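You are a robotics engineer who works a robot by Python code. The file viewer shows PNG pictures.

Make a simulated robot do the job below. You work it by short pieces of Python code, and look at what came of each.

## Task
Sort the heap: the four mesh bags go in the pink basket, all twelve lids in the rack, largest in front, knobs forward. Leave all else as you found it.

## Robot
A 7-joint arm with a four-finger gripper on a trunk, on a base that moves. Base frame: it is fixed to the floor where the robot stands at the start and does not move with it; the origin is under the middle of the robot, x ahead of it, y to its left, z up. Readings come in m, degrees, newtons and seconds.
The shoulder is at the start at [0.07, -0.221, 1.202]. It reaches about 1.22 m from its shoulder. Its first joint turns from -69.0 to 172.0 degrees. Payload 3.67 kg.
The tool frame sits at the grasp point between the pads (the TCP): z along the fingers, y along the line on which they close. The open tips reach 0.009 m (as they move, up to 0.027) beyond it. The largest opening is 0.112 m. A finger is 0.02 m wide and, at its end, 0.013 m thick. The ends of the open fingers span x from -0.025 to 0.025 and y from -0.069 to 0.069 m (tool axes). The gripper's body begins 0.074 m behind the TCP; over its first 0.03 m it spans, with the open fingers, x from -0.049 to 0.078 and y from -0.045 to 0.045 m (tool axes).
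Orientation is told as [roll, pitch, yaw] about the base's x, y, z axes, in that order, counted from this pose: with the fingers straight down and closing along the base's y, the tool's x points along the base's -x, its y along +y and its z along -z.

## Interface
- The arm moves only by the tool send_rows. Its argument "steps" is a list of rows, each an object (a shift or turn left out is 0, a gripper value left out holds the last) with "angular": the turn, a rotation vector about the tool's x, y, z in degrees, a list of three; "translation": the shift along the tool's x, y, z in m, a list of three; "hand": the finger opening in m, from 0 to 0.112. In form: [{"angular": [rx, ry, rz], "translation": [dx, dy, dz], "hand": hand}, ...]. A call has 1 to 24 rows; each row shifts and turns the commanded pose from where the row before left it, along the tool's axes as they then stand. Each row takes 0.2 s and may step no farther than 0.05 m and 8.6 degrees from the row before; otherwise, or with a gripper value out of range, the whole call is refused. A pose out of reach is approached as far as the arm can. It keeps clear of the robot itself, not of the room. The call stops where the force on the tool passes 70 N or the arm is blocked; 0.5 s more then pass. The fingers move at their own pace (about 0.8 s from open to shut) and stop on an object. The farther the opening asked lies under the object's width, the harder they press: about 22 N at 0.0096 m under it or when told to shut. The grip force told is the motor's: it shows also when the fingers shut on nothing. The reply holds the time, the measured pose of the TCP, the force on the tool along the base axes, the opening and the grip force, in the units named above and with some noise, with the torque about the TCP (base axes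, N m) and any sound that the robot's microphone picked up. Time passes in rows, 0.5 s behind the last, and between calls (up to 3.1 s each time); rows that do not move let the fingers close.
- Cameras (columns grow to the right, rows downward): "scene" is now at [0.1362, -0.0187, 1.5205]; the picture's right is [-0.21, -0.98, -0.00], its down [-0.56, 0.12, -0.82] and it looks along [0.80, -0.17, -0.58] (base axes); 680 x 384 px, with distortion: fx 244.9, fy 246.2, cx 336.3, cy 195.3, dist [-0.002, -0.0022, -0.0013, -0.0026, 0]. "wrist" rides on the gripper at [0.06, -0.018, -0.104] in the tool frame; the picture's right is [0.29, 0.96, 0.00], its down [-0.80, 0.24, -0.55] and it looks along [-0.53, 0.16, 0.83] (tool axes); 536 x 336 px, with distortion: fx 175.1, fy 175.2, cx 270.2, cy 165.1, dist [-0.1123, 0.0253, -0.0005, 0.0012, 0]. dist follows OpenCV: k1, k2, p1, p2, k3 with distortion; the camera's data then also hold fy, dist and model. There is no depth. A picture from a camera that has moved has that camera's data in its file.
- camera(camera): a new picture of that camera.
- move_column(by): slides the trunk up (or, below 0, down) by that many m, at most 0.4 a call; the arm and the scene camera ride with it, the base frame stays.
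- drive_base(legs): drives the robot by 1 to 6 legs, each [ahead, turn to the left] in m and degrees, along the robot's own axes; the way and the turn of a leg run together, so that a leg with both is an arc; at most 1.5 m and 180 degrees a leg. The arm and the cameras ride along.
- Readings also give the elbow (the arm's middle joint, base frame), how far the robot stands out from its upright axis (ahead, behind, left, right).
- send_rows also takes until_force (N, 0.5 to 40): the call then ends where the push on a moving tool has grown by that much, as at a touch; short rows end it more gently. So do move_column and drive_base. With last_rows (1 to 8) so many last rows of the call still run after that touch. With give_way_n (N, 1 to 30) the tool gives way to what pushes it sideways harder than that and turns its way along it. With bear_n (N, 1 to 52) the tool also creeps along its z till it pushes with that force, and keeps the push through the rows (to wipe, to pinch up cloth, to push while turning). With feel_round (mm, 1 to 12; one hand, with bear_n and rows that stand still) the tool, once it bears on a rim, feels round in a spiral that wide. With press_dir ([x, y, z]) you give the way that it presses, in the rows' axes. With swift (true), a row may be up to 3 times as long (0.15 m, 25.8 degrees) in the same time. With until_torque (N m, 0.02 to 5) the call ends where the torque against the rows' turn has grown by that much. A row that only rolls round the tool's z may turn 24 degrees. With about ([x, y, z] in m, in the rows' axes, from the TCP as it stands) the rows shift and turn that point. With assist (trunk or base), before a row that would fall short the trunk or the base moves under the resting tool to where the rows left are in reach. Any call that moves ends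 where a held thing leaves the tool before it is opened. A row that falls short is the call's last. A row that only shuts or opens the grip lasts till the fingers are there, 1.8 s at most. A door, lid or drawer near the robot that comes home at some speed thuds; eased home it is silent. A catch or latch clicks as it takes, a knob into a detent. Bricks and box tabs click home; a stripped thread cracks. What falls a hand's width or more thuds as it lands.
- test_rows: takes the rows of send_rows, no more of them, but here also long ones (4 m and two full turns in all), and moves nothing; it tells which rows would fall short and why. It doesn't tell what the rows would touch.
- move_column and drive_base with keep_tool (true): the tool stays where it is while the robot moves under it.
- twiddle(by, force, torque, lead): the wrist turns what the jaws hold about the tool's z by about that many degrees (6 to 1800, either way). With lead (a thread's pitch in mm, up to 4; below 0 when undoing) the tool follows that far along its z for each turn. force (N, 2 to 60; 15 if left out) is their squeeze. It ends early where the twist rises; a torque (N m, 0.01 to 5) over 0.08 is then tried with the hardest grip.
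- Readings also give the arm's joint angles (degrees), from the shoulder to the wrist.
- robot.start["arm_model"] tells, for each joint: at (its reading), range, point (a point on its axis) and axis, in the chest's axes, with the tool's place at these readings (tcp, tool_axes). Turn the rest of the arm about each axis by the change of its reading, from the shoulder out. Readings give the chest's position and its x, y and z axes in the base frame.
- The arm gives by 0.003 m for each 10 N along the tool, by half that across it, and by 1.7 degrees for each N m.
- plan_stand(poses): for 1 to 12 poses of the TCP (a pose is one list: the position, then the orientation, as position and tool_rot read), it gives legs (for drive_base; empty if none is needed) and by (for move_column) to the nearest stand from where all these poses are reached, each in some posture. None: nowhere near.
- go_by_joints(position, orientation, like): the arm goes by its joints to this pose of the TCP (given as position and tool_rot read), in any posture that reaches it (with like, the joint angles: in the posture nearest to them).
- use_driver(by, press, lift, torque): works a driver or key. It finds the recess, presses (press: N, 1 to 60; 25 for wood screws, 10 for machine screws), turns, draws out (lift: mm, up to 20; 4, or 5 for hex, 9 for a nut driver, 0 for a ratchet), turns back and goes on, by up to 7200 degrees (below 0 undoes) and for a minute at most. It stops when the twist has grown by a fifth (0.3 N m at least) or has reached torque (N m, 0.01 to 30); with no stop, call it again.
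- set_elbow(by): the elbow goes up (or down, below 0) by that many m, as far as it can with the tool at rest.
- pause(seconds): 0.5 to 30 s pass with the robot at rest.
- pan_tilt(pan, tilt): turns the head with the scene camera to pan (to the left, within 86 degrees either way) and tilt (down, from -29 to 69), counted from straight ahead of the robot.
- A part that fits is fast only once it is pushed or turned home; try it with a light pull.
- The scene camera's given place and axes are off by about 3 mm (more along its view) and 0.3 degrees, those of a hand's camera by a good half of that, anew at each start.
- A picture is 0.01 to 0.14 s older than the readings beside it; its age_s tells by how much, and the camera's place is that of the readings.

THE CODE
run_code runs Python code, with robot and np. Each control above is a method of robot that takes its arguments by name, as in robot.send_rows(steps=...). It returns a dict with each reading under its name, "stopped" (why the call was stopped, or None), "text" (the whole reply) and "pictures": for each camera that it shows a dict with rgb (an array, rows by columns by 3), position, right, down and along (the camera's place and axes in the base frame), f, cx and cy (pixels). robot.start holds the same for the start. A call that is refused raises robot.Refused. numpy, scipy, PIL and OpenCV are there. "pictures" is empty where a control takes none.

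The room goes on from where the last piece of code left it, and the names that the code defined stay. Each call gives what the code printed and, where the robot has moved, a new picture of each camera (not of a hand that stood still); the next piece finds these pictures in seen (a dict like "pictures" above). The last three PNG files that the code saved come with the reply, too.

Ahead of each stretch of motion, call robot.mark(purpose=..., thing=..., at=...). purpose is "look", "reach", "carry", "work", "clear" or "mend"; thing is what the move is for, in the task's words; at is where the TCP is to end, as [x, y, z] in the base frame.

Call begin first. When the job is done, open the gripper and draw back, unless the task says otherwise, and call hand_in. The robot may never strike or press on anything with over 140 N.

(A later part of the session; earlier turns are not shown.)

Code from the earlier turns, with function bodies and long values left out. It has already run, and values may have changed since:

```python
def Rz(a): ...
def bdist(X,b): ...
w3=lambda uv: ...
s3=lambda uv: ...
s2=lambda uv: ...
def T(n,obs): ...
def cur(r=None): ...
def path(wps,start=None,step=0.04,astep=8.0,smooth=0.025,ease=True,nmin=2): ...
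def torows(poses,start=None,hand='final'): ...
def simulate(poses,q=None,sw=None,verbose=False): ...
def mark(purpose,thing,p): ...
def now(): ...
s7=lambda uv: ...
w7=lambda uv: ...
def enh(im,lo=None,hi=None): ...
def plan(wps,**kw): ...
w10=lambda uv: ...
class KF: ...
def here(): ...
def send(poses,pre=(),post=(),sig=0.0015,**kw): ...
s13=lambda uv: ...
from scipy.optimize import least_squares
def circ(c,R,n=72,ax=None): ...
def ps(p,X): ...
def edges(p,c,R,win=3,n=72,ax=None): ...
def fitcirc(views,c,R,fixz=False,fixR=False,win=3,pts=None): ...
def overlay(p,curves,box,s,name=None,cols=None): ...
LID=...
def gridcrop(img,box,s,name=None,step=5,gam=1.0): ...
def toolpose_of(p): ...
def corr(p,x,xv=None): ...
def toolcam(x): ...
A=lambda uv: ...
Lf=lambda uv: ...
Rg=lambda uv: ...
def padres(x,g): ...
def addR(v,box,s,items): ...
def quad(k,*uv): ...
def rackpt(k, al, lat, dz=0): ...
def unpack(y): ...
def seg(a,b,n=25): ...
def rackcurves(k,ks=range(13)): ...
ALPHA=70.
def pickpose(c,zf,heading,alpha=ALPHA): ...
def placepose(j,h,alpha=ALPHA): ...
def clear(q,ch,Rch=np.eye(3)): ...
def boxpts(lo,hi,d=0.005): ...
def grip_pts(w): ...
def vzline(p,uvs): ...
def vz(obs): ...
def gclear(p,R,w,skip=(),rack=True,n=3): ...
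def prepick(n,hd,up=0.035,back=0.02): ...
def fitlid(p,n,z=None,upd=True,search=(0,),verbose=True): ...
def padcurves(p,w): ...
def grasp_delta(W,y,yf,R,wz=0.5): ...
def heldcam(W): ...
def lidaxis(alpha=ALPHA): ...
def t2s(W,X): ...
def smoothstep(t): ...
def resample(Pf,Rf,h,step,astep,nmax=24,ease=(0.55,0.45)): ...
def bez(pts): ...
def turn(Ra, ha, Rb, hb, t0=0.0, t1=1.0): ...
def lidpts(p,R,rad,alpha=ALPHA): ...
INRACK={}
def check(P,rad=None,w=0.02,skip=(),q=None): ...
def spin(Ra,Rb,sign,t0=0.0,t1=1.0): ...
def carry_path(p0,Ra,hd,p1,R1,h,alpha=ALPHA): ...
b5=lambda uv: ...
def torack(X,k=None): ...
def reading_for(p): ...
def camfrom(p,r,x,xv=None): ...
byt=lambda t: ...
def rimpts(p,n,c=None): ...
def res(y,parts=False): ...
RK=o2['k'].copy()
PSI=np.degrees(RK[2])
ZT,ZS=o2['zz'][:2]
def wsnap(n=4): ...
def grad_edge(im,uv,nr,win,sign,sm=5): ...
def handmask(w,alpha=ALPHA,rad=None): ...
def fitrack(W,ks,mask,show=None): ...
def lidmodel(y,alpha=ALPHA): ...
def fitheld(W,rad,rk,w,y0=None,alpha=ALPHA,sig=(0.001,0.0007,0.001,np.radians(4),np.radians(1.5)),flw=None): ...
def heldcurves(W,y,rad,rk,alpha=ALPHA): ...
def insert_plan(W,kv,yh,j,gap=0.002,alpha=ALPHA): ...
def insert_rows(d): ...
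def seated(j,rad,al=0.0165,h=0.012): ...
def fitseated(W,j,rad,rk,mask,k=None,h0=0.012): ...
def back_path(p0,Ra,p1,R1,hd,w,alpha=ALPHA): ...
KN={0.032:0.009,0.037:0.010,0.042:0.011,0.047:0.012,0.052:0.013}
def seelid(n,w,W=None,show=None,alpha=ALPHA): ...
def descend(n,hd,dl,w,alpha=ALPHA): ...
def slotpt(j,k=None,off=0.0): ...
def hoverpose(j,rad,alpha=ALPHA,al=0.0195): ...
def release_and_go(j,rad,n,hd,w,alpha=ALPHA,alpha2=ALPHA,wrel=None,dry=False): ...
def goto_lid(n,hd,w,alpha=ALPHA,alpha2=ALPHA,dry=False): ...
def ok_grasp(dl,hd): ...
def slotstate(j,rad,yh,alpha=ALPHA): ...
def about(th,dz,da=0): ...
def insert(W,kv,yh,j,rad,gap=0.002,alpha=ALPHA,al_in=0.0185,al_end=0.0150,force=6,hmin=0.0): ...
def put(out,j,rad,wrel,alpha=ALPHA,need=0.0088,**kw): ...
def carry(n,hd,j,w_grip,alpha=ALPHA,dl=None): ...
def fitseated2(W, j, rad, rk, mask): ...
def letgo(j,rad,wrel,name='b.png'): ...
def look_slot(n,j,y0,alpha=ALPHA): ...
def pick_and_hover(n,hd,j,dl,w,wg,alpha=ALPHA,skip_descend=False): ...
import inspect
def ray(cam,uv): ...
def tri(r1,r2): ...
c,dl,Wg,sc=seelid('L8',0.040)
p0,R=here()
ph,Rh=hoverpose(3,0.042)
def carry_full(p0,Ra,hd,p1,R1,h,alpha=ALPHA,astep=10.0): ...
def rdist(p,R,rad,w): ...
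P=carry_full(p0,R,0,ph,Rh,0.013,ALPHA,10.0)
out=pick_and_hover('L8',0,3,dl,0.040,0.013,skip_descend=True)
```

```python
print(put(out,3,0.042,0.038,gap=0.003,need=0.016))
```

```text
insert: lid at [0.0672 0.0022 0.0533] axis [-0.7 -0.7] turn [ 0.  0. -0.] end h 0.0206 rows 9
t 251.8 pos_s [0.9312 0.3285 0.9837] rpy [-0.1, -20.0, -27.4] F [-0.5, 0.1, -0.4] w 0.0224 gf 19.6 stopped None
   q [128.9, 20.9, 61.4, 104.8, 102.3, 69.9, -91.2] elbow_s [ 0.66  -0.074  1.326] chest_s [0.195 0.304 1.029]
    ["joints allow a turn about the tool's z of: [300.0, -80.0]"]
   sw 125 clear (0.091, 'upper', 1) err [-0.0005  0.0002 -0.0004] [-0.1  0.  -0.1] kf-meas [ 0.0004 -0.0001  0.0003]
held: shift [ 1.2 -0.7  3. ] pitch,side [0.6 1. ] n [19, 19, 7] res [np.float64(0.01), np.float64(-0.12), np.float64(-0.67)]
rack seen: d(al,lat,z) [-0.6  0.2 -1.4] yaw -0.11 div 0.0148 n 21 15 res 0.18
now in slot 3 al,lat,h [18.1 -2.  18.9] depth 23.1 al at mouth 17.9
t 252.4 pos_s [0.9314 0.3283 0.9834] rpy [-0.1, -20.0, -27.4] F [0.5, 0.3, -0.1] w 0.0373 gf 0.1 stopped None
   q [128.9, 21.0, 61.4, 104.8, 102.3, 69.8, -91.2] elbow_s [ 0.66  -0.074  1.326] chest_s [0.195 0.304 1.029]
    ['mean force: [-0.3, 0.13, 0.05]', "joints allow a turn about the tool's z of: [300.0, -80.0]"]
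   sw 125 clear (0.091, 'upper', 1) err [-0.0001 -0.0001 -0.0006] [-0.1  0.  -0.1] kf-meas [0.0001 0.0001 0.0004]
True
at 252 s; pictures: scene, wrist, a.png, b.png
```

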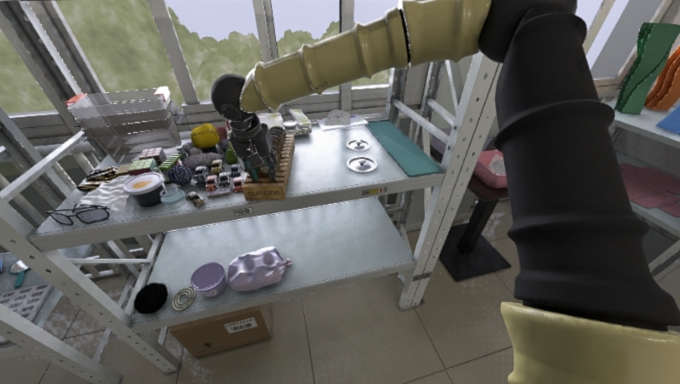

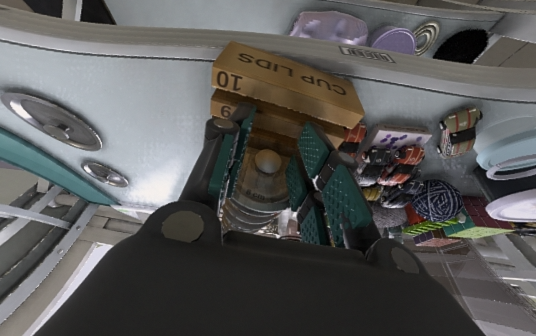

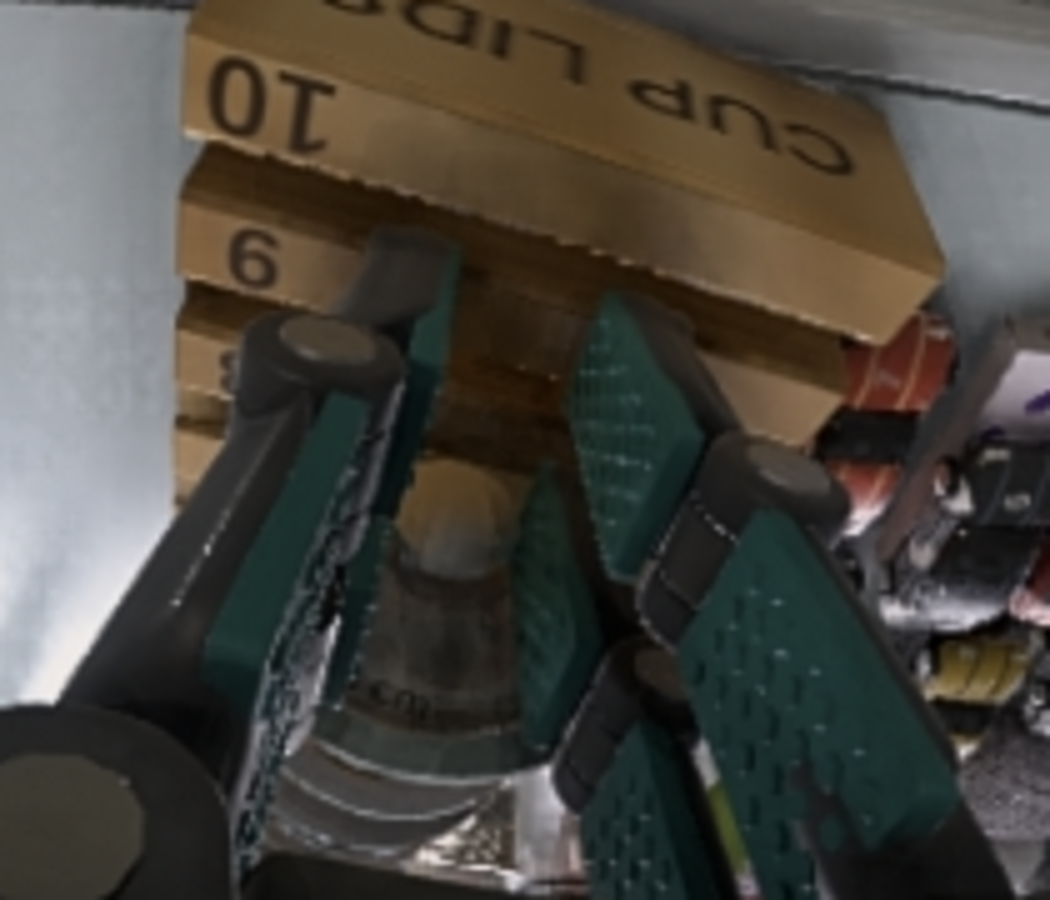

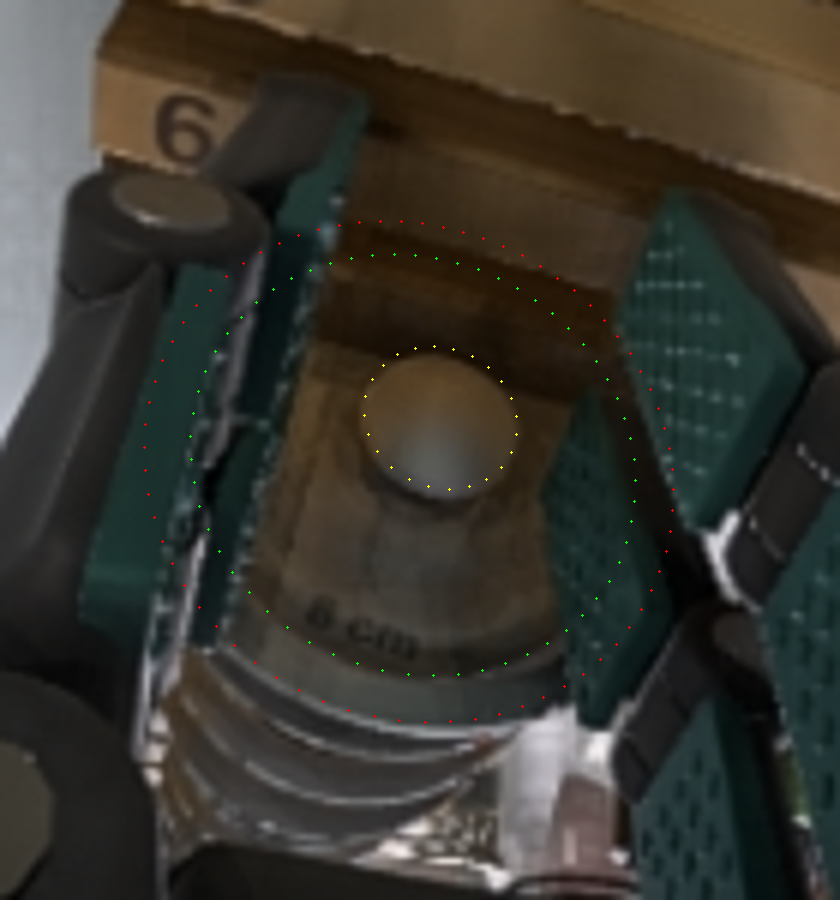

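```python
KN[0.047]=0.0123;KN[0.052]=0.0133
for hd in(-30,-20,-13,0):
    print(hd);P=goto_lid('L9',hd,0.040,dry=True)
    print([rdist(p_,R_,0,h) for p_,R_,h in P[:10]])
    p1,R1=pickpose(LID['L9'],ZS,hd,ALPHA);print(gclear(p1,R1,0.040,n=4)); check([(p1,R1,0.04)],q=check(P)[0])
```

```text
-30
first rows [0.009, 0.017, 0.009, 0.009, 0.01] astep 9.3
check: n 3 arm (0.085, 'upper', 1, 1) hand (0.0052, 'racked 3', 0) lid (9,) 
   end q [133.  21.  61. 108. 101.  70. -74.] sw 128 max dq [ 2.  0.  1.  1.  1.  1. 10.] min|q6| 70.0
check: n 22 arm (0.049, 'shelf', 2, 21) hand (0.0081, 'racked 3', 1) lid (9,) 
   end q [121.  40.  48. 103.  35.  73. 110.] sw 121 max dq [ 2.  1.  2.  1.  4.  2. 10.] min|q6| 67.0
[5, 10, 8, 8, 14, 19, 20, 20, 31, 41]
[(0.0025, 'rim L9'), (0.0081, 'board'), (0.009, 'knob L9'), (0.0107, 'knob L10')]
check: n 24 arm (0.049, 'shelf', 2, 23) hand (0.0052, 'racked 3', 0) lid (9,) 
   end q [121.  40.  48. 103.  35.  73. 110.] sw 121 max dq [ 2.  1.  2.  1.  4.  2. 10.] min|q6| 67.0
check: n 1 arm (0.026, 'shelf', 2, 0) hand (0.0025, 'rim L9', 0) lid (9,) 
   end q [119.  40.  48. 102.  33.  73. 111.] sw 121 max dq  min|q6| 73.0
-20
first rows [0.009, 0.017, 0.009, 0.009, 0.01] astep 9.3
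check: n 3 arm (0.085, 'upper', 1, 1) hand (0.005, 'racked 3', 0) lid (9,) 
   end q [133.  21.  61. 108. 101.  70. -75.] sw 128 max dq [ 2.  0.  1.  2.  1.  1. 10.] min|q6| 70.0
check: n 22 arm (0.049, 'shelf', 2, 21) hand (0.0085, 'racked 3', 1) lid (9,) 
   end q [118.  47.  54. 105.  29.  66. 102.] sw 114 max dq [ 3.  2.  2.  1.  5.  1. 10.] min|q6| 64.0
[5, 10, 9, 9, 14, 19, 21, 21, 31, 42]
[(0.0025, 'rim L9'), (0.0081, 'board'), (0.009, 'knob L9'), (0.0122, 'knob L10')]
check: n 24 arm (0.049, 'shelf', 2, 23) hand (0.005, 'racked 3', 0) lid (9,) 
   end q [118.  47.  54. 105.  29.  66. 102.] sw 114 max dq [ 3.  2.  2.  2.  5.  1. 10.] min|q6| 64.0
check: n 1 arm (0.026, 'shelf', 2, 0) hand (0.0025, 'rim L9', 0) lid (9,) 
   end q [116.  46.  54. 104.  27.  65. 104.] sw 114 max dq  min|q6| 65.0
-13
first rows [0.009, 0.018, 0.009, 0.01, 0.011] astep 9.3
check: n 3 arm (0.085, 'upper', 1, 1) hand (0.0051, 'racked 3', 0) lid (9,) 
   end q [133.  22.  61. 108. 101.  69. -75.] sw 128 max dq [ 2.  0.  1.  2.  2.  1. 10.] min|q6| 69.0
check: n 21 arm (0.049, 'shelf', 2, 20) hand (0.0086, 'racked 3', 0) lid (9,) 
   end q [115.  51.  58. 106.  26.  59.  96.] sw 110 max dq [ 3.  2.  2.  2.  5.  1. 10.] min|q6| 59.0
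[5, 10, 9, 9, 16, 21, 21, 24, 37, 47]
[(0.0025, 'rim L9'), (0.0081, 'board'), (0.009, 'knob L9'), (0.0123, 'knob L10')]
check: n 23 arm (0.049, 'shelf', 2, 22) hand (0.0051, 'racked 3', 0) lid (9,) 
   end q [115.  51.  58. 106.  26.  59.  96.] sw 110 max dq [ 3.  2.  2.  2.  5.  1. 10.] min|q6| 59.0
check: n 1 arm (0.026, 'shelf', 2, 0) hand (0.0025, 'rim L9', 0) lid (9,) 
   end q [113.  51.  57. 105.  24.  58.  98.] sw 110 max dq  min|q6| 58.0
0
first rows [0.009, 0.018, 0.01, 0.011, 0.012] astep 9.3
check: n 3 arm (0.085, 'upper', 1, 1) hand (0.0052, 'racked 3', 0) lid (9,) 
   end q [133.  22.  61. 109. 101.  69. -74.] sw 127 max dq [ 2.  0.  1.  2.  2.  1. 10.] min|q6| 69.0
check: n 20 arm (0.049, 'shelf', 2, 19) hand (0.0089, 'racked 3', 0) lid (9,) 
   end q [111.  57.  65. 106.  26.  45.  85.] sw 103 max dq [ 4.  3.  3.  2.  5.  2. 10.] min|q6| 45.0
[5, 10, 9, 11, 18, 22, 22, 29, 44, 57]
[(0.0025, 'rim L9'), (0.0081, 'board'), (0.009, 'knob L9'), (0.0108, 'knob L10')]
check: n 22 arm (0.049, 'shelf', 2, 21) hand (0.0052, 'racked 3', 0) lid (9,) 
   end q [111.  57.  65. 106.  26.  45.  85.] sw 103 max dq [ 4.  3.  3.  2.  5.  2. 10.] min|q6| 45.0
check: n 1 arm (0.026, 'shelf', 2, 0) hand (0.0025, 'rim L9', 0) lid (9,) 
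   end q [108.  57.  65. 105.  24.  44.  87.] sw 104 max dq  min|q6| 44.0
at 252 s; pictures: none, as the robot has not moved
```

```python
src=inspect.getsource(goto_lid).replace("p0-0.016*eA+0.03*eZ,p0-0.045*eA+(0.06+lift)*eZ-0.01*eL,p0-0.04*eA+(0.065+lift)*eZ-0.12*eL","p0-0.024*eA+0.028*eZ,p0-0.06*eA+(0.055+lift)*eZ-0.01*eL,p0-0.05*eA+(0.06+lift)*eZ-0.12*eL")
exec(src)
P=goto_lid('L9',-15,0.042,dry=True);dd=[rdist(p_,R_,0,h) for p_,R_,h in P[:10]];print(dd)
assert min(dd[1:])>=10
c,dl,Wa,sc=goto_lid('L9',-15,0.042)
```

```text
first rows [0.009, 0.019, 0.009, 0.01, 0.011] astep 9.3
check: n 3 arm (0.089, 'upper', 1, 0) hand (0.0068, 'racked 3', 0) lid (9,) 
   end q [133.  22.  61. 109. 101.  69. -74.] sw 128 max dq [ 2.  0.  1.  2.  2.  1. 11.] min|q6| 69.0
check: n 21 arm (0.049, 'shelf', 2, 20) hand (0.0145, 'racked 3', 1) lid (9,) 
   end q [116.  50.  57. 106.  27.  61.  98.] sw 111 max dq [ 3.  2.  2.  2.  5.  1. 10.] min|q6| 61.0
[7, 16, 16, 15, 18, 24, 26, 24, 34, 46]
first rows [0.009, 0.019, 0.009, 0.01, 0.011] astep 9.3
check: n 3 arm (0.089, 'upper', 1, 0) hand (0.0068, 'racked 3', 0) lid (9,) 
   end q [133.  22.  61. 109. 101.  69. -74.] sw 128 max dq [ 2.  0.  1.  2.  2.  1. 11.] min|q6| 69.0
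check: n 21 arm (0.049, 'shelf', 2, 20) hand (0.0145, 'racked 3', 1) lid (9,) 
   end q [116.  50.  57. 106.  27.  61.  98.] sw 111 max dq [ 3.  2.  2.  2.  5.  1. 10.] min|q6| 61.0
t 257.4 pos_s [ 1.1255 -0.0201  0.9639] rpy [-0.2, 70.0, 150.3] F [-0.6, 0.5, -0.7] w 0.0417 gf 0.1 stopped None
   q [115.6, 50.2, 57.4, 106.1, 26.8, 61.1, 97.8] elbow_s [ 0.595 -0.297  1.164] chest_s [0.195 0.304 1.028]
    ["joints allow a turn about the tool's z of: [120.0, -260.0]"]
   sw 110 clear (0.049, 'shelf', 2) err [ 0.0005  0.0016 -0.0007] [ 0.1 -0.   0.1] kf-meas [-0.0003 -0.0013  0.0006]
lid L9 inl 69 / 70 at [ 1.1421 -0.0238  0.9067] vs map [-0.9  2.7  0.2] inner 0.0 to go [  4.4  -0.5 -22.1]
at 257 s; pictures: scene, wrist, a.png
```

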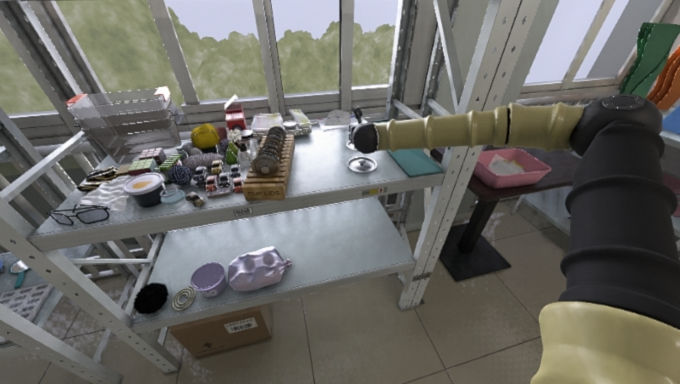

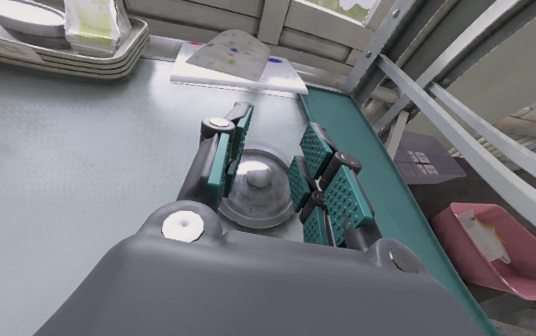

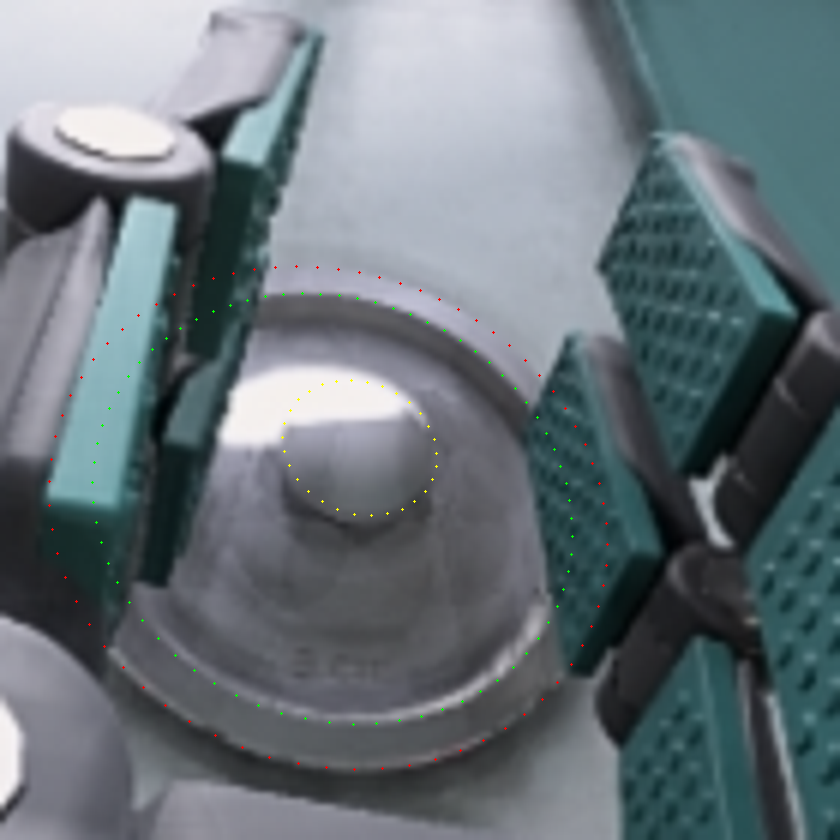

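```python
p1,R1=pickpose(LID['L9'],ZS,-15,ALPHA);ph,Rh=hoverpose(2,0.047)
P=carry_full(p1,R1,-15,ph,Rh,0.0145,ALPHA,10.0);dd=[rdist(p_,R_,0.047,0.024) for p_,R_,h in P];print(dd)
print([round(float(bdist((lidpts(p_,R_,0.047)-[RK[0],RK[1],0])@Rz(PSI),([0,-0.055,0.9],[0.316,0.055,RK[3]])).min())*1000) for p_,R_,h in P])
print([round(float((lambda L:np.hypot(np.maximum(np.linalg.norm(L[:,:2]-LID['L10'][:2],axis=1)-0.052,0),np.maximum(L[:,2]-0.921,0)).min())(lidpts(p_,R_,0.047)))*1000) for p_,R_,h in P])
assert min(dd[:-3])>=12
out=pick_and_hover('L9',-15,2,dl,0.042,0.0145)
if out: insert_plan(*out,2)
```

```text
[204, 208, 211, 201, 185, 168, 146, 129, 110, 96, 99, 85, 69, 52, 43, 22, 13, 14, 13, 7, 4]
[199, 198, 198, 196, 192, 186, 179, 169, 157, 142, 126, 107, 89, 71, 55, 44, 38, 33, 26, 19, 12]
[43, 41, 41, 42, 43, 45, 49, 56, 67, 82, 103, 126, 151, 174, 195, 212, 226, 235, 240, 243, 242]
t 258.5 pos_s [ 1.1297 -0.0217  0.9412] rpy [0.1, 70.1, 150.6] F [-0.1, -0.9, 0.5] w 0.0417 gf 0.0 stopped None
   q [113.8, 49.6, 57.0, 105.3, 24.8, 60.7, 99.4] elbow_s [ 0.603 -0.295  1.154] chest_s [0.195 0.303 1.028]
    ["joints allow a turn about the tool's z of: [120.0, -250.0]"]
   sw 111 clear (0.026, 'shelf', 2) err [ 0.0001  0.0002 -0.0012] [-0.1 -0.1  0.1] kf-meas [-0.     -0.0001  0.0008]
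lid L9 inl 57 / 57 at [ 1.1412 -0.0251  0.9074] vs map [-1.8  1.4  0.8] inner 0.1 to go [-0.6 -0.1  1.2]
grasp rest: along -0.6 lat -0.3 up 1.2
prior [ 1.   0.  -0.4]
check: n 20 arm (0.065, 'shelf', 2, 0) hand (0.0035, 'racked 3', 19) lid (0.0069, 'knobs', 0) 
   end q [134.  20.  61. 106. 107.  70. -92.] sw 128 max dq [ 4.  2.  2.  2.  6.  1. 11.] min|q6| 59.0
t 263.8 pos_s [0.9098 0.3363 1.0221] rpy [-0.2, -19.9, -27.0] F [0.3, 0.1, -0.1] w 0.0244 gf 18.9 stopped None
   q [132.6, 20.7, 62.2, 105.6, 106.2, 71.1, -91.9] elbow_s [ 0.642 -0.071  1.355] chest_s [0.195 0.304 1.028]
    ["joints allow a turn about the tool's z of: [300.0, -80.0]"]
   sw 127 clear (0.072, 'upper', 1) err [0.0009 0.0011 0.0002] [-0.2  0.1  0.2] kf-meas [-0.0007 -0.0009 -0.0002]
held: shift [ 1.5 -0.2  0.3] pitch,side [-1.1  0.3] n [21, 24, 4] res [np.float64(-0.24), np.float64(-0.05), np.float64(-0.25)]
rack seen: d(al,lat,z) [-1.6  0.4 -2.3] yaw -0.23 div 0.0166 n 38 13 res 0.15
lid at [0.0455 0.0011 0.0609] axis deg [-0.7 -1. ] move [-0.003  -0.0011 -0.0395] centre then 0.0214
at 264 s; pictures: scene, wrist, b.png, a.png
```

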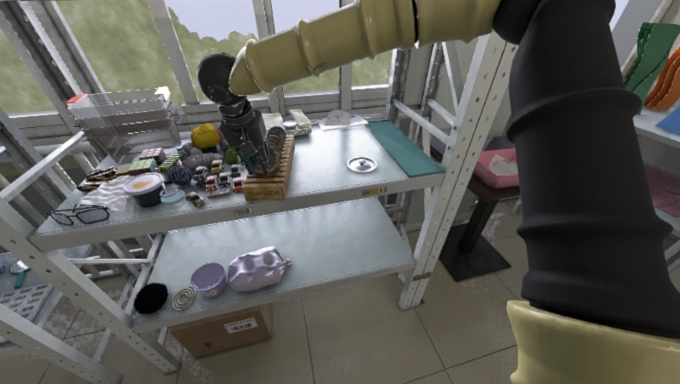

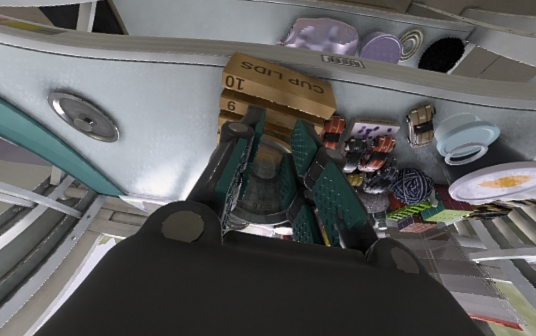

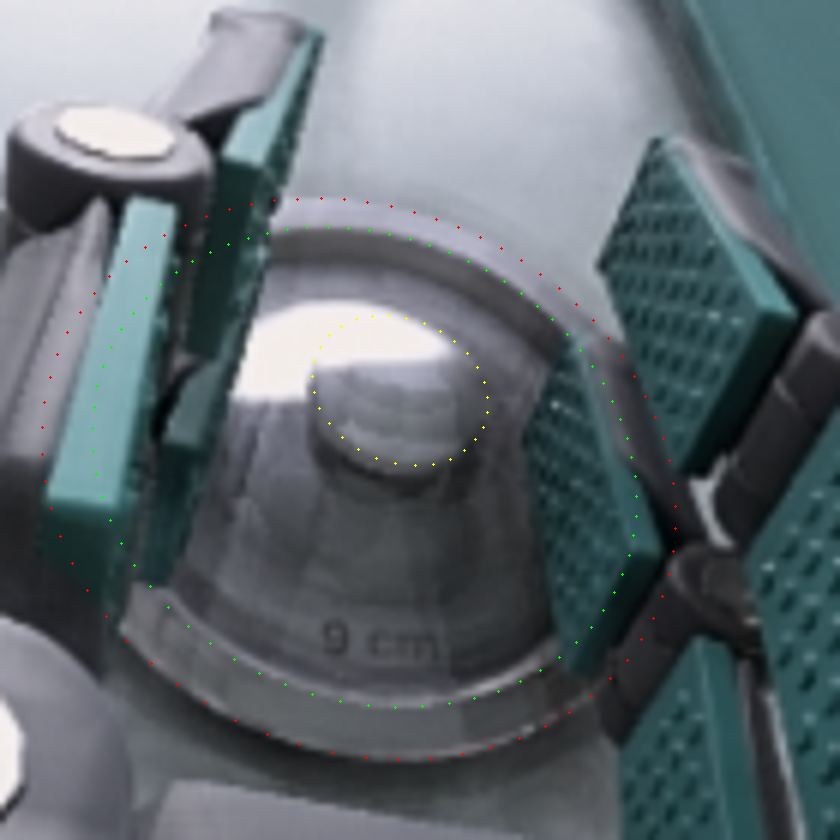

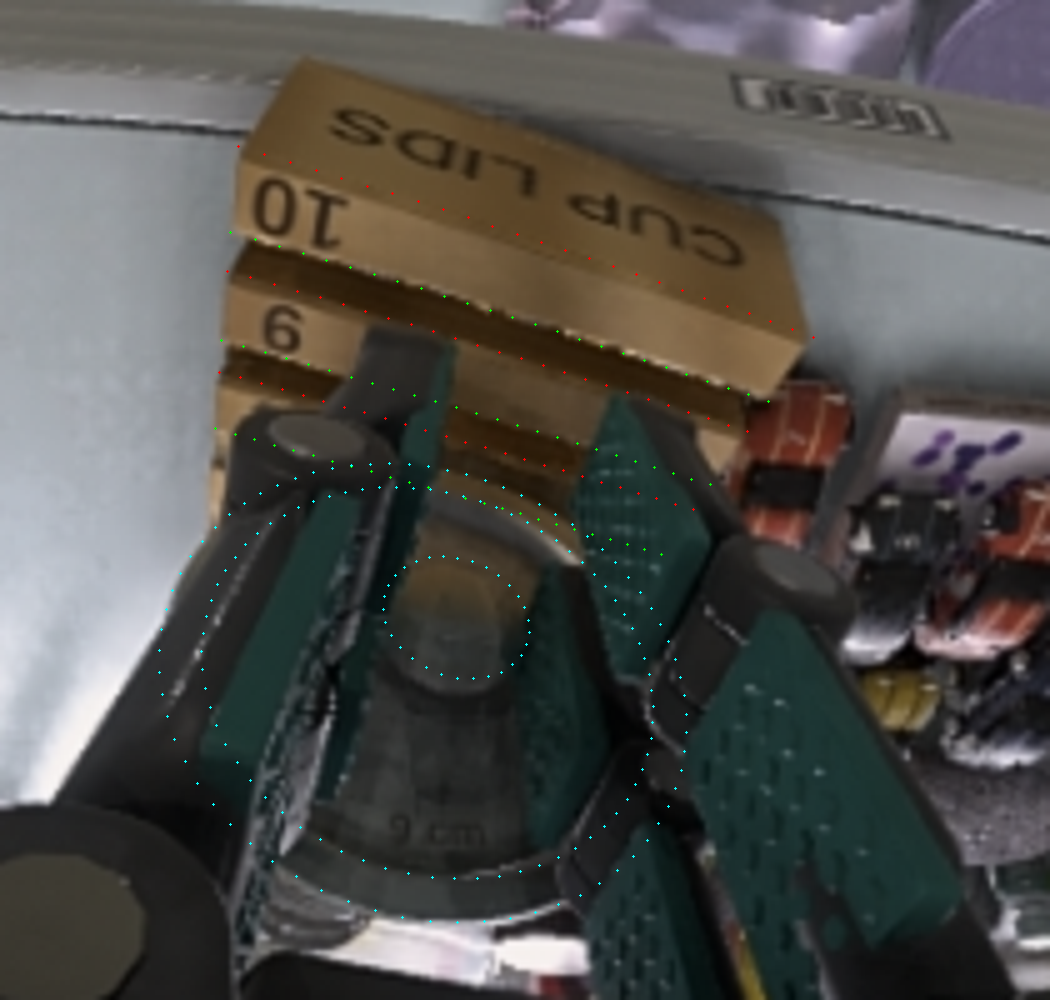

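```python
W=out[0]
obs=[((238,158),(0,-1)),((236,234),(0.0146,-1)),((808,343),(0,1)),((770,398),(0.0146,1)),((228,279),(0.025,-1)),((222,342),(0.0396,-1))]
def mk(y):
    kk=RK.copy();kk[:2]=rackpt(RK,y[0],y[1])[:2];kk[3]+=y[2];kk[6]=0.0146;return kk
for sgn in(1,-1):
    def f(y):
        kk=mk(y);return np.concatenate([ps(W,rackpt(kk,a,sgn*s*0.055)).ravel()-(np.array([175,40])+np.array(px)/5-0.5) for px,(a,s) in obs]+[[y[2]/0.002]])
    s_=least_squares(f,np.zeros(3),x_scale=0.001);print(sgn,(s_.x*1000).round(1),s_.fun.round(1))
    if np.abs(s_.fun).max()<3: kman=mk(s_.x)
src=inspect.getsource(fitrack).replace("y[4]/0.001]","y[4]/0.00005]").replace("def fitrack","def fitrack2")
exec(src)
k2=fitrack2(W,range(0,3),handmask(0.0244,ALPHA,rad=0.047))
overlay(W,rackcurves(kman,range(3))+rackcurves(k2,range(3)),(210,50,345,160),8,'a.png',[(255,0,0)]*6+[(0,255,255)]*6)
for k in(out[1],kman,k2): insert_plan(W,k,out[2],2)
```

```text
1 [-0.   0.6 -2. ] [ 0.1 -0.  -0.8 -0.3  0.4  0.2  0.1  0.5 -0.   0.2  0.2 -0.3 -1. ]
-1 [ 125.2  -30.  -159.4] [  55.7   36.7   53.9   27.1 -111.8  -16.2 -104.8  -21.    54.    21.9   53.3   14.3  -79.7]
rack seen: d(al,lat,z) [-1.1  0.3 -2.6] yaw -0.21 div 0.0162 n 38 13 res 0.31
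lid at [0.0455 0.0011 0.0609] axis deg [-0.7 -1. ] move [-0.003  -0.0011 -0.0395] centre then 0.0214
lid at [0.0439 0.0008 0.0605] axis deg [-0.5 -1. ] move [-0.0014 -0.0008 -0.0391] centre then 0.0214
lid at [0.045  0.0011 0.0612] axis deg [-0.7 -1. ] move [-0.0025 -0.0011 -0.0398] centre then 0.0214
at 264 s; pictures: a.png
```

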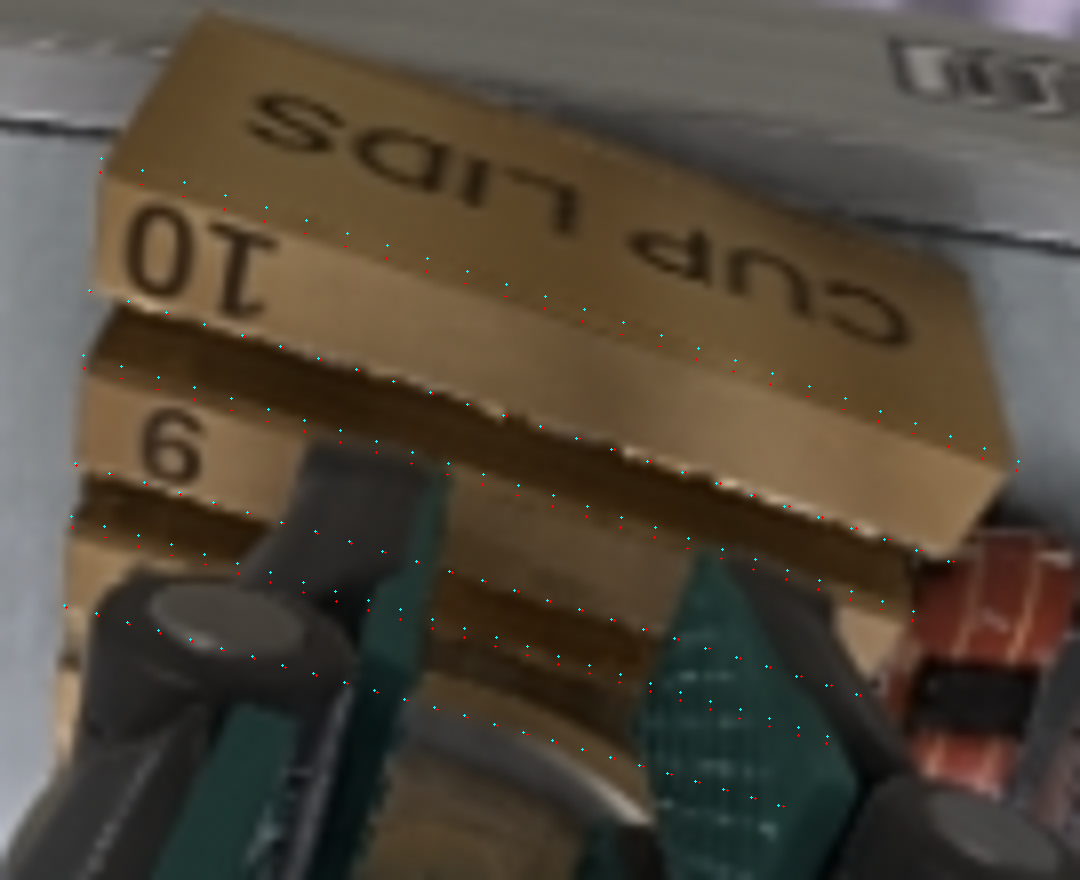

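```python
out=(out[0],kman,out[2])
r,Y=insert(*out,2,0.047,gap=0.003)
print(r['force'],r['stopped'])
pe=here()[0]
if r['stopped'] is None and np.linalg.norm(r['force'])<3: letgo(2,0.047,0.040)
```

```text
insert: lid at [0.0439 0.0008 0.0605] axis [-0.5 -1. ] turn [ 0.  0. -0.] end h 0.0224 rows 10
t 266.3 pos_s [0.9059 0.334  0.9849] rpy [-0.3, -20.0, -27.1] F [-0.7, 0.0, -0.6] w 0.0244 gf 18.7 stopped None
   q [131.0, 20.5, 60.6, 107.8, 103.4, 68.7, -89.2] elbow_s [ 0.654 -0.068  1.339] chest_s [0.195 0.304 1.028]
    ["joints allow a turn about the tool's z of: [300.0, -80.0]"]
   sw 127 clear (0.1, 'upper', 1) err [ 0.0001 -0.0013  0.0011] [-0.3  0.   0.1] kf-meas [-0.0001  0.0009 -0.0008]
held: shift [ 2.1 -0.6  0.3] pitch,side [ 1.2 -0.1] n [16, 16, 5] res [np.float64(0.08), np.float64(-0.08), np.float64(0.23)]
rack seen: d(al,lat,z) [ 0.   0.8 -0. ] yaw -0.0 div 0.0148 n 0 4 res 0.0
now in slot 2 al,lat,h [14.9 -2.8 20.8] depth 26.2 al at mouth 14.5
[-0.7, 0.0, -0.6] None
t 266.9 pos_s [0.9058 0.333  0.9861] rpy [-0.2, -20.0, -27.1] F [0.1, -0.7, -0.7] w 0.0393 gf 0.1 stopped None
   q [131.1, 20.6, 60.6, 107.7, 103.5, 68.8, -89.3] elbow_s [ 0.649 -0.071  1.342] chest_s [0.195 0.304 1.028]
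    ['mean force: [-0.29, -0.02, 0.1]', "joints allow a turn about the tool's z of: [300.0, -80.0]"]
   sw 127 clear (0.099, 'upper', 1) err [ 0.0001 -0.002   0.002 ] [-0.2  0.   0.1] kf-meas [-0.0001  0.0014 -0.0014]
at 267 s; pictures: scene, wrist, a.png, b.png
```

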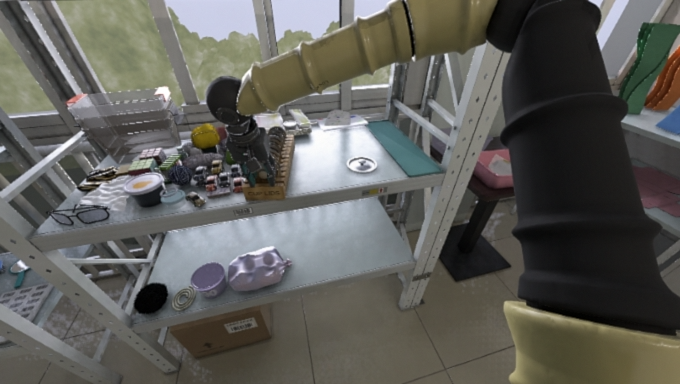

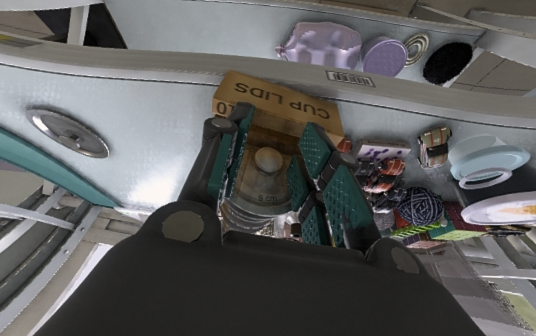

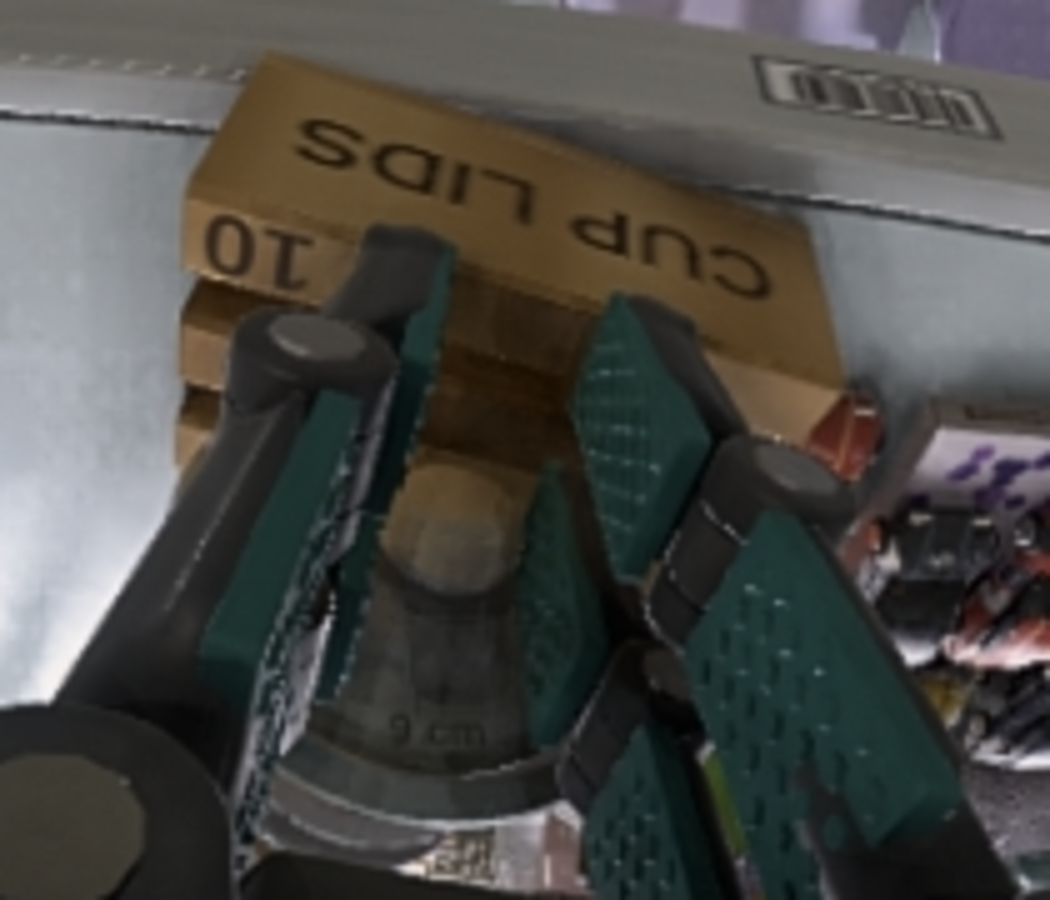

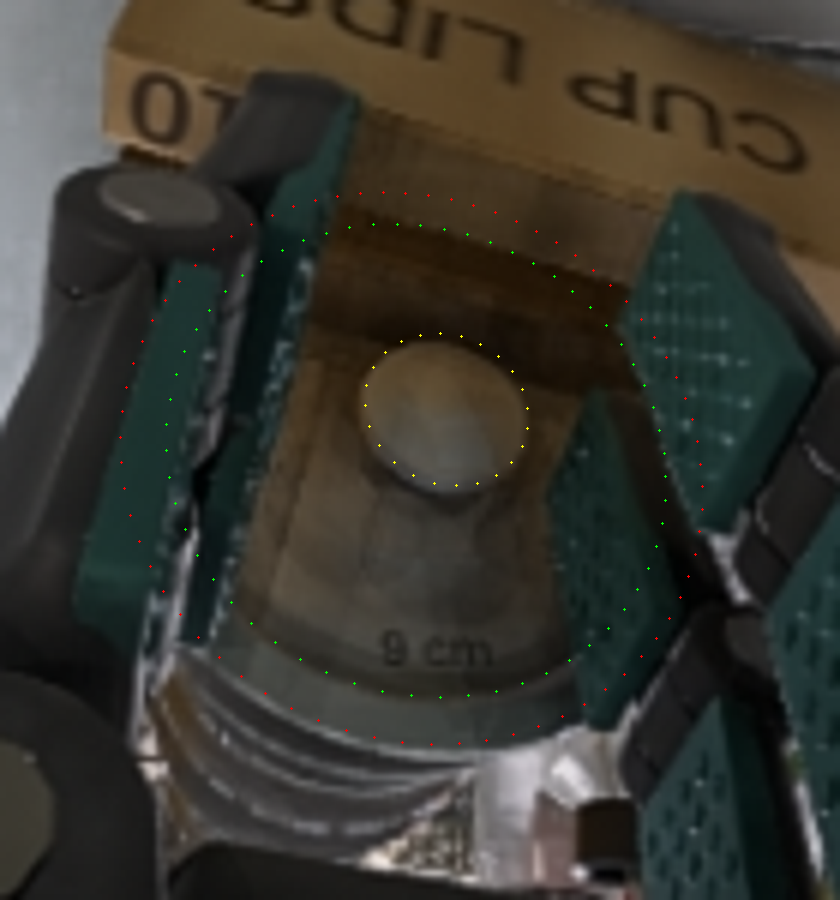

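```python
for hd in(-30,-22,-13):
    print(hd);P=goto_lid('L10',hd,0.044,dry=True)
    print([rdist(p_,R_,0,h) for p_,R_,h in P[:12]])
    p1,R1=pickpose(LID['L10'],ZS,hd,ALPHA);print(gclear(p1,R1,0.044,n=4)); q=check([(p1,R1,0.044)],q=check(P)[0])[0]
    ph,Rh=hoverpose(1,0.052);P=carry_full(p1,R1,hd,ph,Rh,0.0165,ALPHA,10.0);print([rdist(p_,R_,0.052,0.026) for p_,R_,h in P]);check(P[1:],0.052,q=q)
```

```text
-30
first rows [0.01, 0.019, 0.009, 0.01, 0.01] astep 9.3
check: n 3 arm (0.099, 'upper', 1, 0) hand (0.0082, 'racked 2', 0) lid (9,) 
   end q [136.  21.  60. 112. 103.  69. -72.] sw 130 max dq [ 2.  0.  1.  2.  1.  1. 10.] min|q6| 69.0
check: n 22 arm (0.053, 'shelf', 2, 21) hand (0.0164, 'knob L10', 21) lid (9,) 
   end q [131.  41.  42. 123.  37.  83. 120.] sw 125 max dq [ 3.  2.  2.  2.  4.  2. 10.] min|q6| 66.0
[8, 17, 17, 17, 19, 26, 32, 33, 34, 44, 58, 63]
[(0.0025, 'rim L10'), (0.0081, 'board'), (0.011, 'knob L10'), (0.0817, 'trayL')]
check: n 24 arm (0.053, 'shelf', 2, 23) hand (0.0082, 'racked 2', 0) lid (9,) 
   end q [131.  41.  42. 123.  37.  83. 120.] sw 125 max dq [ 3.  2.  2.  2.  4.  2. 10.] min|q6| 66.0
check: n 1 arm (0.03, 'shelf', 2, 0) hand (0.0025, 'rim L10', 0) lid (9,) 
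   end q [129.  40.  41. 122.  35.  83. 122.] sw 125 max dq  min|q6| 83.0
[150, 158, 165, 167, 164, 151, 131, 114, 103, 102, 99, 88, 77, 63, 51, 31, 17, 14, 15, 13, 7, 4]
check: n 21 arm (0.067, 'shelf', 2, 0) hand (0.0035, 'racked 2', 20) lid (0.0059, 'knobs', 0) 
   end q [136.  20.  60. 108. 109.  68. -90.] sw 131 max dq [ 3.  2.  2.  2.  5.  3. 11.] min|q6| 63.0
-22
first rows [0.009, 0.019, 0.009, 0.01, 0.01] astep 9.3
check: n 3 arm (0.099, 'upper', 1, 0) hand (0.008, 'racked 2', 0) lid (9,) 
   end q [136.  21.  60. 112. 103.  68. -73.] sw 130 max dq [ 2.  0.  1.  2.  1.  1. 10.] min|q6| 68.0
check: n 22 arm (0.057, 'shelf', 2, 21) hand (0.0164, 'knob L10', 21) lid (9,) 
   end q [128.  48.  45. 125.  30.  78. 113.] sw 118 max dq [ 3.  2.  2.  2.  5.  2. 10.] min|q6| 65.0
[8, 17, 18, 18, 19, 26, 33, 34, 35, 44, 58, 64]
[(0.0025, 'rim L10'), (0.0081, 'board'), (0.011, 'knob L10'), (0.0809, 'trayL')]
check: n 24 arm (0.057, 'shelf', 2, 23) hand (0.008, 'racked 2', 0) lid (9,) 
   end q [128.  48.  45. 125.  30.  78. 113.] sw 118 max dq [ 3.  2.  2.  2.  5.  2. 10.] min|q6| 65.0
check: n 1 arm (0.033, 'shelf', 2, 0) hand (0.0025, 'rim L10', 0) lid (9,) 
   end q [126.  47.  45. 124.  28.  78. 114.] sw 119 max dq  min|q6| 78.0
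[176, 180, 182, 180, 171, 153, 134, 119, 109, 109, 101, 90, 77, 63, 51, 31, 17, 15, 15, 13, 7, 4]
check: n 21 arm (0.069, 'shelf', 2, 0) hand (0.0035, 'racked 2', 20) lid (0.0057, 'knobs', 0) 
   end q [136.  20.  60. 108. 109.  68. -90.] sw 131 max dq [ 3.  2.  2.  2.  5.  2. 11.] min|q6| 62.0
-13
first rows [0.009, 0.02, 0.01, 0.01, 0.011] astep 9.3
check: n 3 arm (0.099, 'upper', 1, 0) hand (0.0081, 'racked 2', 0) lid (9,) 
   end q [136.  21.  60. 112. 102.  68. -72.] sw 130 max dq [ 2.  0.  1.  2.  1.  1. 10.] min|q6| 68.0
check: n 21 arm (0.06, 'shelf', 2, 20) hand (0.0164, 'knob L10', 20) lid (9,) 
   end q [125.  55.  50. 126.  25.  71. 104.] sw 112 max dq [ 3.  3.  2.  2.  5.  1. 10.] min|q6| 64.0
[8, 17, 18, 18, 21, 28, 34, 35, 38, 50, 63, 70]
[(0.0025, 'rim L10'), (0.0081, 'board'), (0.011, 'knob L10'), (0.0806, 'trayL')]
check: n 23 arm (0.06, 'shelf', 2, 22) hand (0.0081, 'racked 2', 0) lid (9,) 
   end q [125.  55.  50. 126.  25.  71. 104.] sw 112 max dq [ 3.  3.  2.  2.  5.  1. 10.] min|q6| 64.0
check: n 1 arm (0.037, 'shelf', 2, 0) hand (0.0025, 'rim L10', 0) lid (9,) 
   end q [123.  54.  49. 125.  23.  70. 106.] sw 113 max dq  min|q6| 70.0
[200, 202, 199, 188, 172, 152, 135, 121, 116, 111, 96, 85, 69, 57, 35, 19, 15, 15, 13, 7, 4]
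check: n 20 arm (0.073, 'shelf', 2, 0) hand (0.0035, 'racked 2', 19) lid (0.006, 'knobs', 0) 
   end q [136.  20.  60. 108. 109.  68. -90.] sw 131 max dq [ 4.  3.  2.  2.  6.  1. 11.] min|q6| 61.0
at 267 s; pictures: none, as the robot has not moved
```

```python
c,dl,Wa,sc=goto_lid('L10',-15,0.044)
import shutil;shutil.copy('a.png','c.png')
out=None
if sc>40 and abs(dl[2]+0.023)<0.003 and np.linalg.norm(dl[:2])<0.012:
    out=pick_and_hover('L10',-15,1,dl,0.044,0.0165)
    if out: insert_plan(*out,1)
```

```text
first rows [0.009, 0.019, 0.01, 0.01, 0.011] astep 9.3
check: n 3 arm (0.099, 'upper', 1, 0) hand (0.0082, 'racked 2', 0) lid (9,) 
   end q [136.  21.  60. 112. 103.  68. -72.] sw 130 max dq [ 2.  0.  1.  2.  1.  1. 11.] min|q6| 68.0
check: n 21 arm (0.06, 'shelf', 2, 20) hand (0.0164, 'knob L10', 20) lid (9,) 
   end q [126.  53.  49. 126.  26.  72. 106.] sw 113 max dq [ 3.  3.  2.  2.  5.  1. 10.] min|q6| 64.0
t 271.9 pos_s [0.9861 0.0174 0.9628] rpy [-0.4, 69.9, 149.9] F [0.5, 0.8, 1.0] w 0.0435 gf 0.0 stopped None
   q [125.1, 53.3, 49.6, 125.9, 26.3, 72.8, 106.0] elbow_s [ 0.552 -0.318  1.202] chest_s [0.195 0.302 1.027]
    ["joints allow a turn about the tool's z of: [80.0, -230.0]"]
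   sw 113 clear (0.058, 'shelf', 2) err [-0.0002  0.0023 -0.0018] [ 0.2  0.1 -0.1] kf-meas [ 0.0001 -0.002   0.0014]
lid L10 inl 52 / 55 at [1.0033 0.0113 0.9071] vs map [-0.9  1.   0.6] inner 0.1 to go [  5.1  -2.9 -20.6]
t 272.9 pos_s [0.9925 0.0123 0.9432] rpy [-0.1, 69.9, 150.4] F [-0.4, 0.8, -0.5] w 0.0435 gf 0.0 stopped None
   q [123.4, 53.1, 49.0, 125.1, 24.2, 72.3, 107.0] elbow_s [ 0.558 -0.317  1.189] chest_s [0.195 0.302 1.027]
    ["joints allow a turn about the tool's z of: [110.0, -220.0]"]
   sw 113 clear (0.039, 'shelf', 2) err [ 0.0011 -0.0003 -0.0005] [0.1 0.1 0.1] kf-meas [-0.0007  0.0002  0.0003]
lid L10 inl 44 / 50 at [1.0037 0.0094 0.9067] vs map [-0.5 -0.9  0.2] inner -0.1 to go [-0.8  0.4 -1.4]
grasp rest: along -0.9 lat 0.1 up -1.4
prior [-0.6  0.   0.5]
check: n 20 arm (0.073, 'shelf', 2, 0) hand (0.0035, 'racked 2', 19) lid (0.0065, 'knobs', 0) 
   end q [136.  20.  61. 108. 108.  69. -90.] sw 130 max dq [ 4.  3.  2.  2.  6.  2. 11.] min|q6| 62.0
t 278.4 pos_s [0.8826 0.3427 1.0283] rpy [0.2, -20.1, -27.6] F [-0.9, 0.3, -0.2] w 0.0263 gf 19.4 stopped None
   q [135.1, 20.2, 61.7, 108.5, 107.5, 69.9, -89.0] elbow_s [ 0.63  -0.067  1.368] chest_s [0.194 0.304 1.026]
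    ["joints allow a turn about the tool's z of: [300.0, -80.0]"]
   sw 129 clear (0.085, 'upper', 1) err [-0.0019  0.0021  0.0014] [ 0.2 -0.1 -0.2] kf-meas [ 0.0016 -0.0018 -0.0012]
held: shift [ 0.1 -0.5  1.5] pitch,side [0.1 0.3] n [23, 25, 5] res [np.float64(-0.21), np.float64(-0.18), np.float64(-0.69)]
rack seen: d(al,lat,z) [-1.6  0.3 -0. ] yaw -0.02 div 0.0146 n 8 4 res 0.08
lid at [0.0192 0.0011 0.064 ] axis deg [-0.1 -0. ] move [-0.0014 -0.0011 -0.0433] centre then 0.0207
at 278 s; pictures: scene, wrist, c.png, b.png, a.png
```

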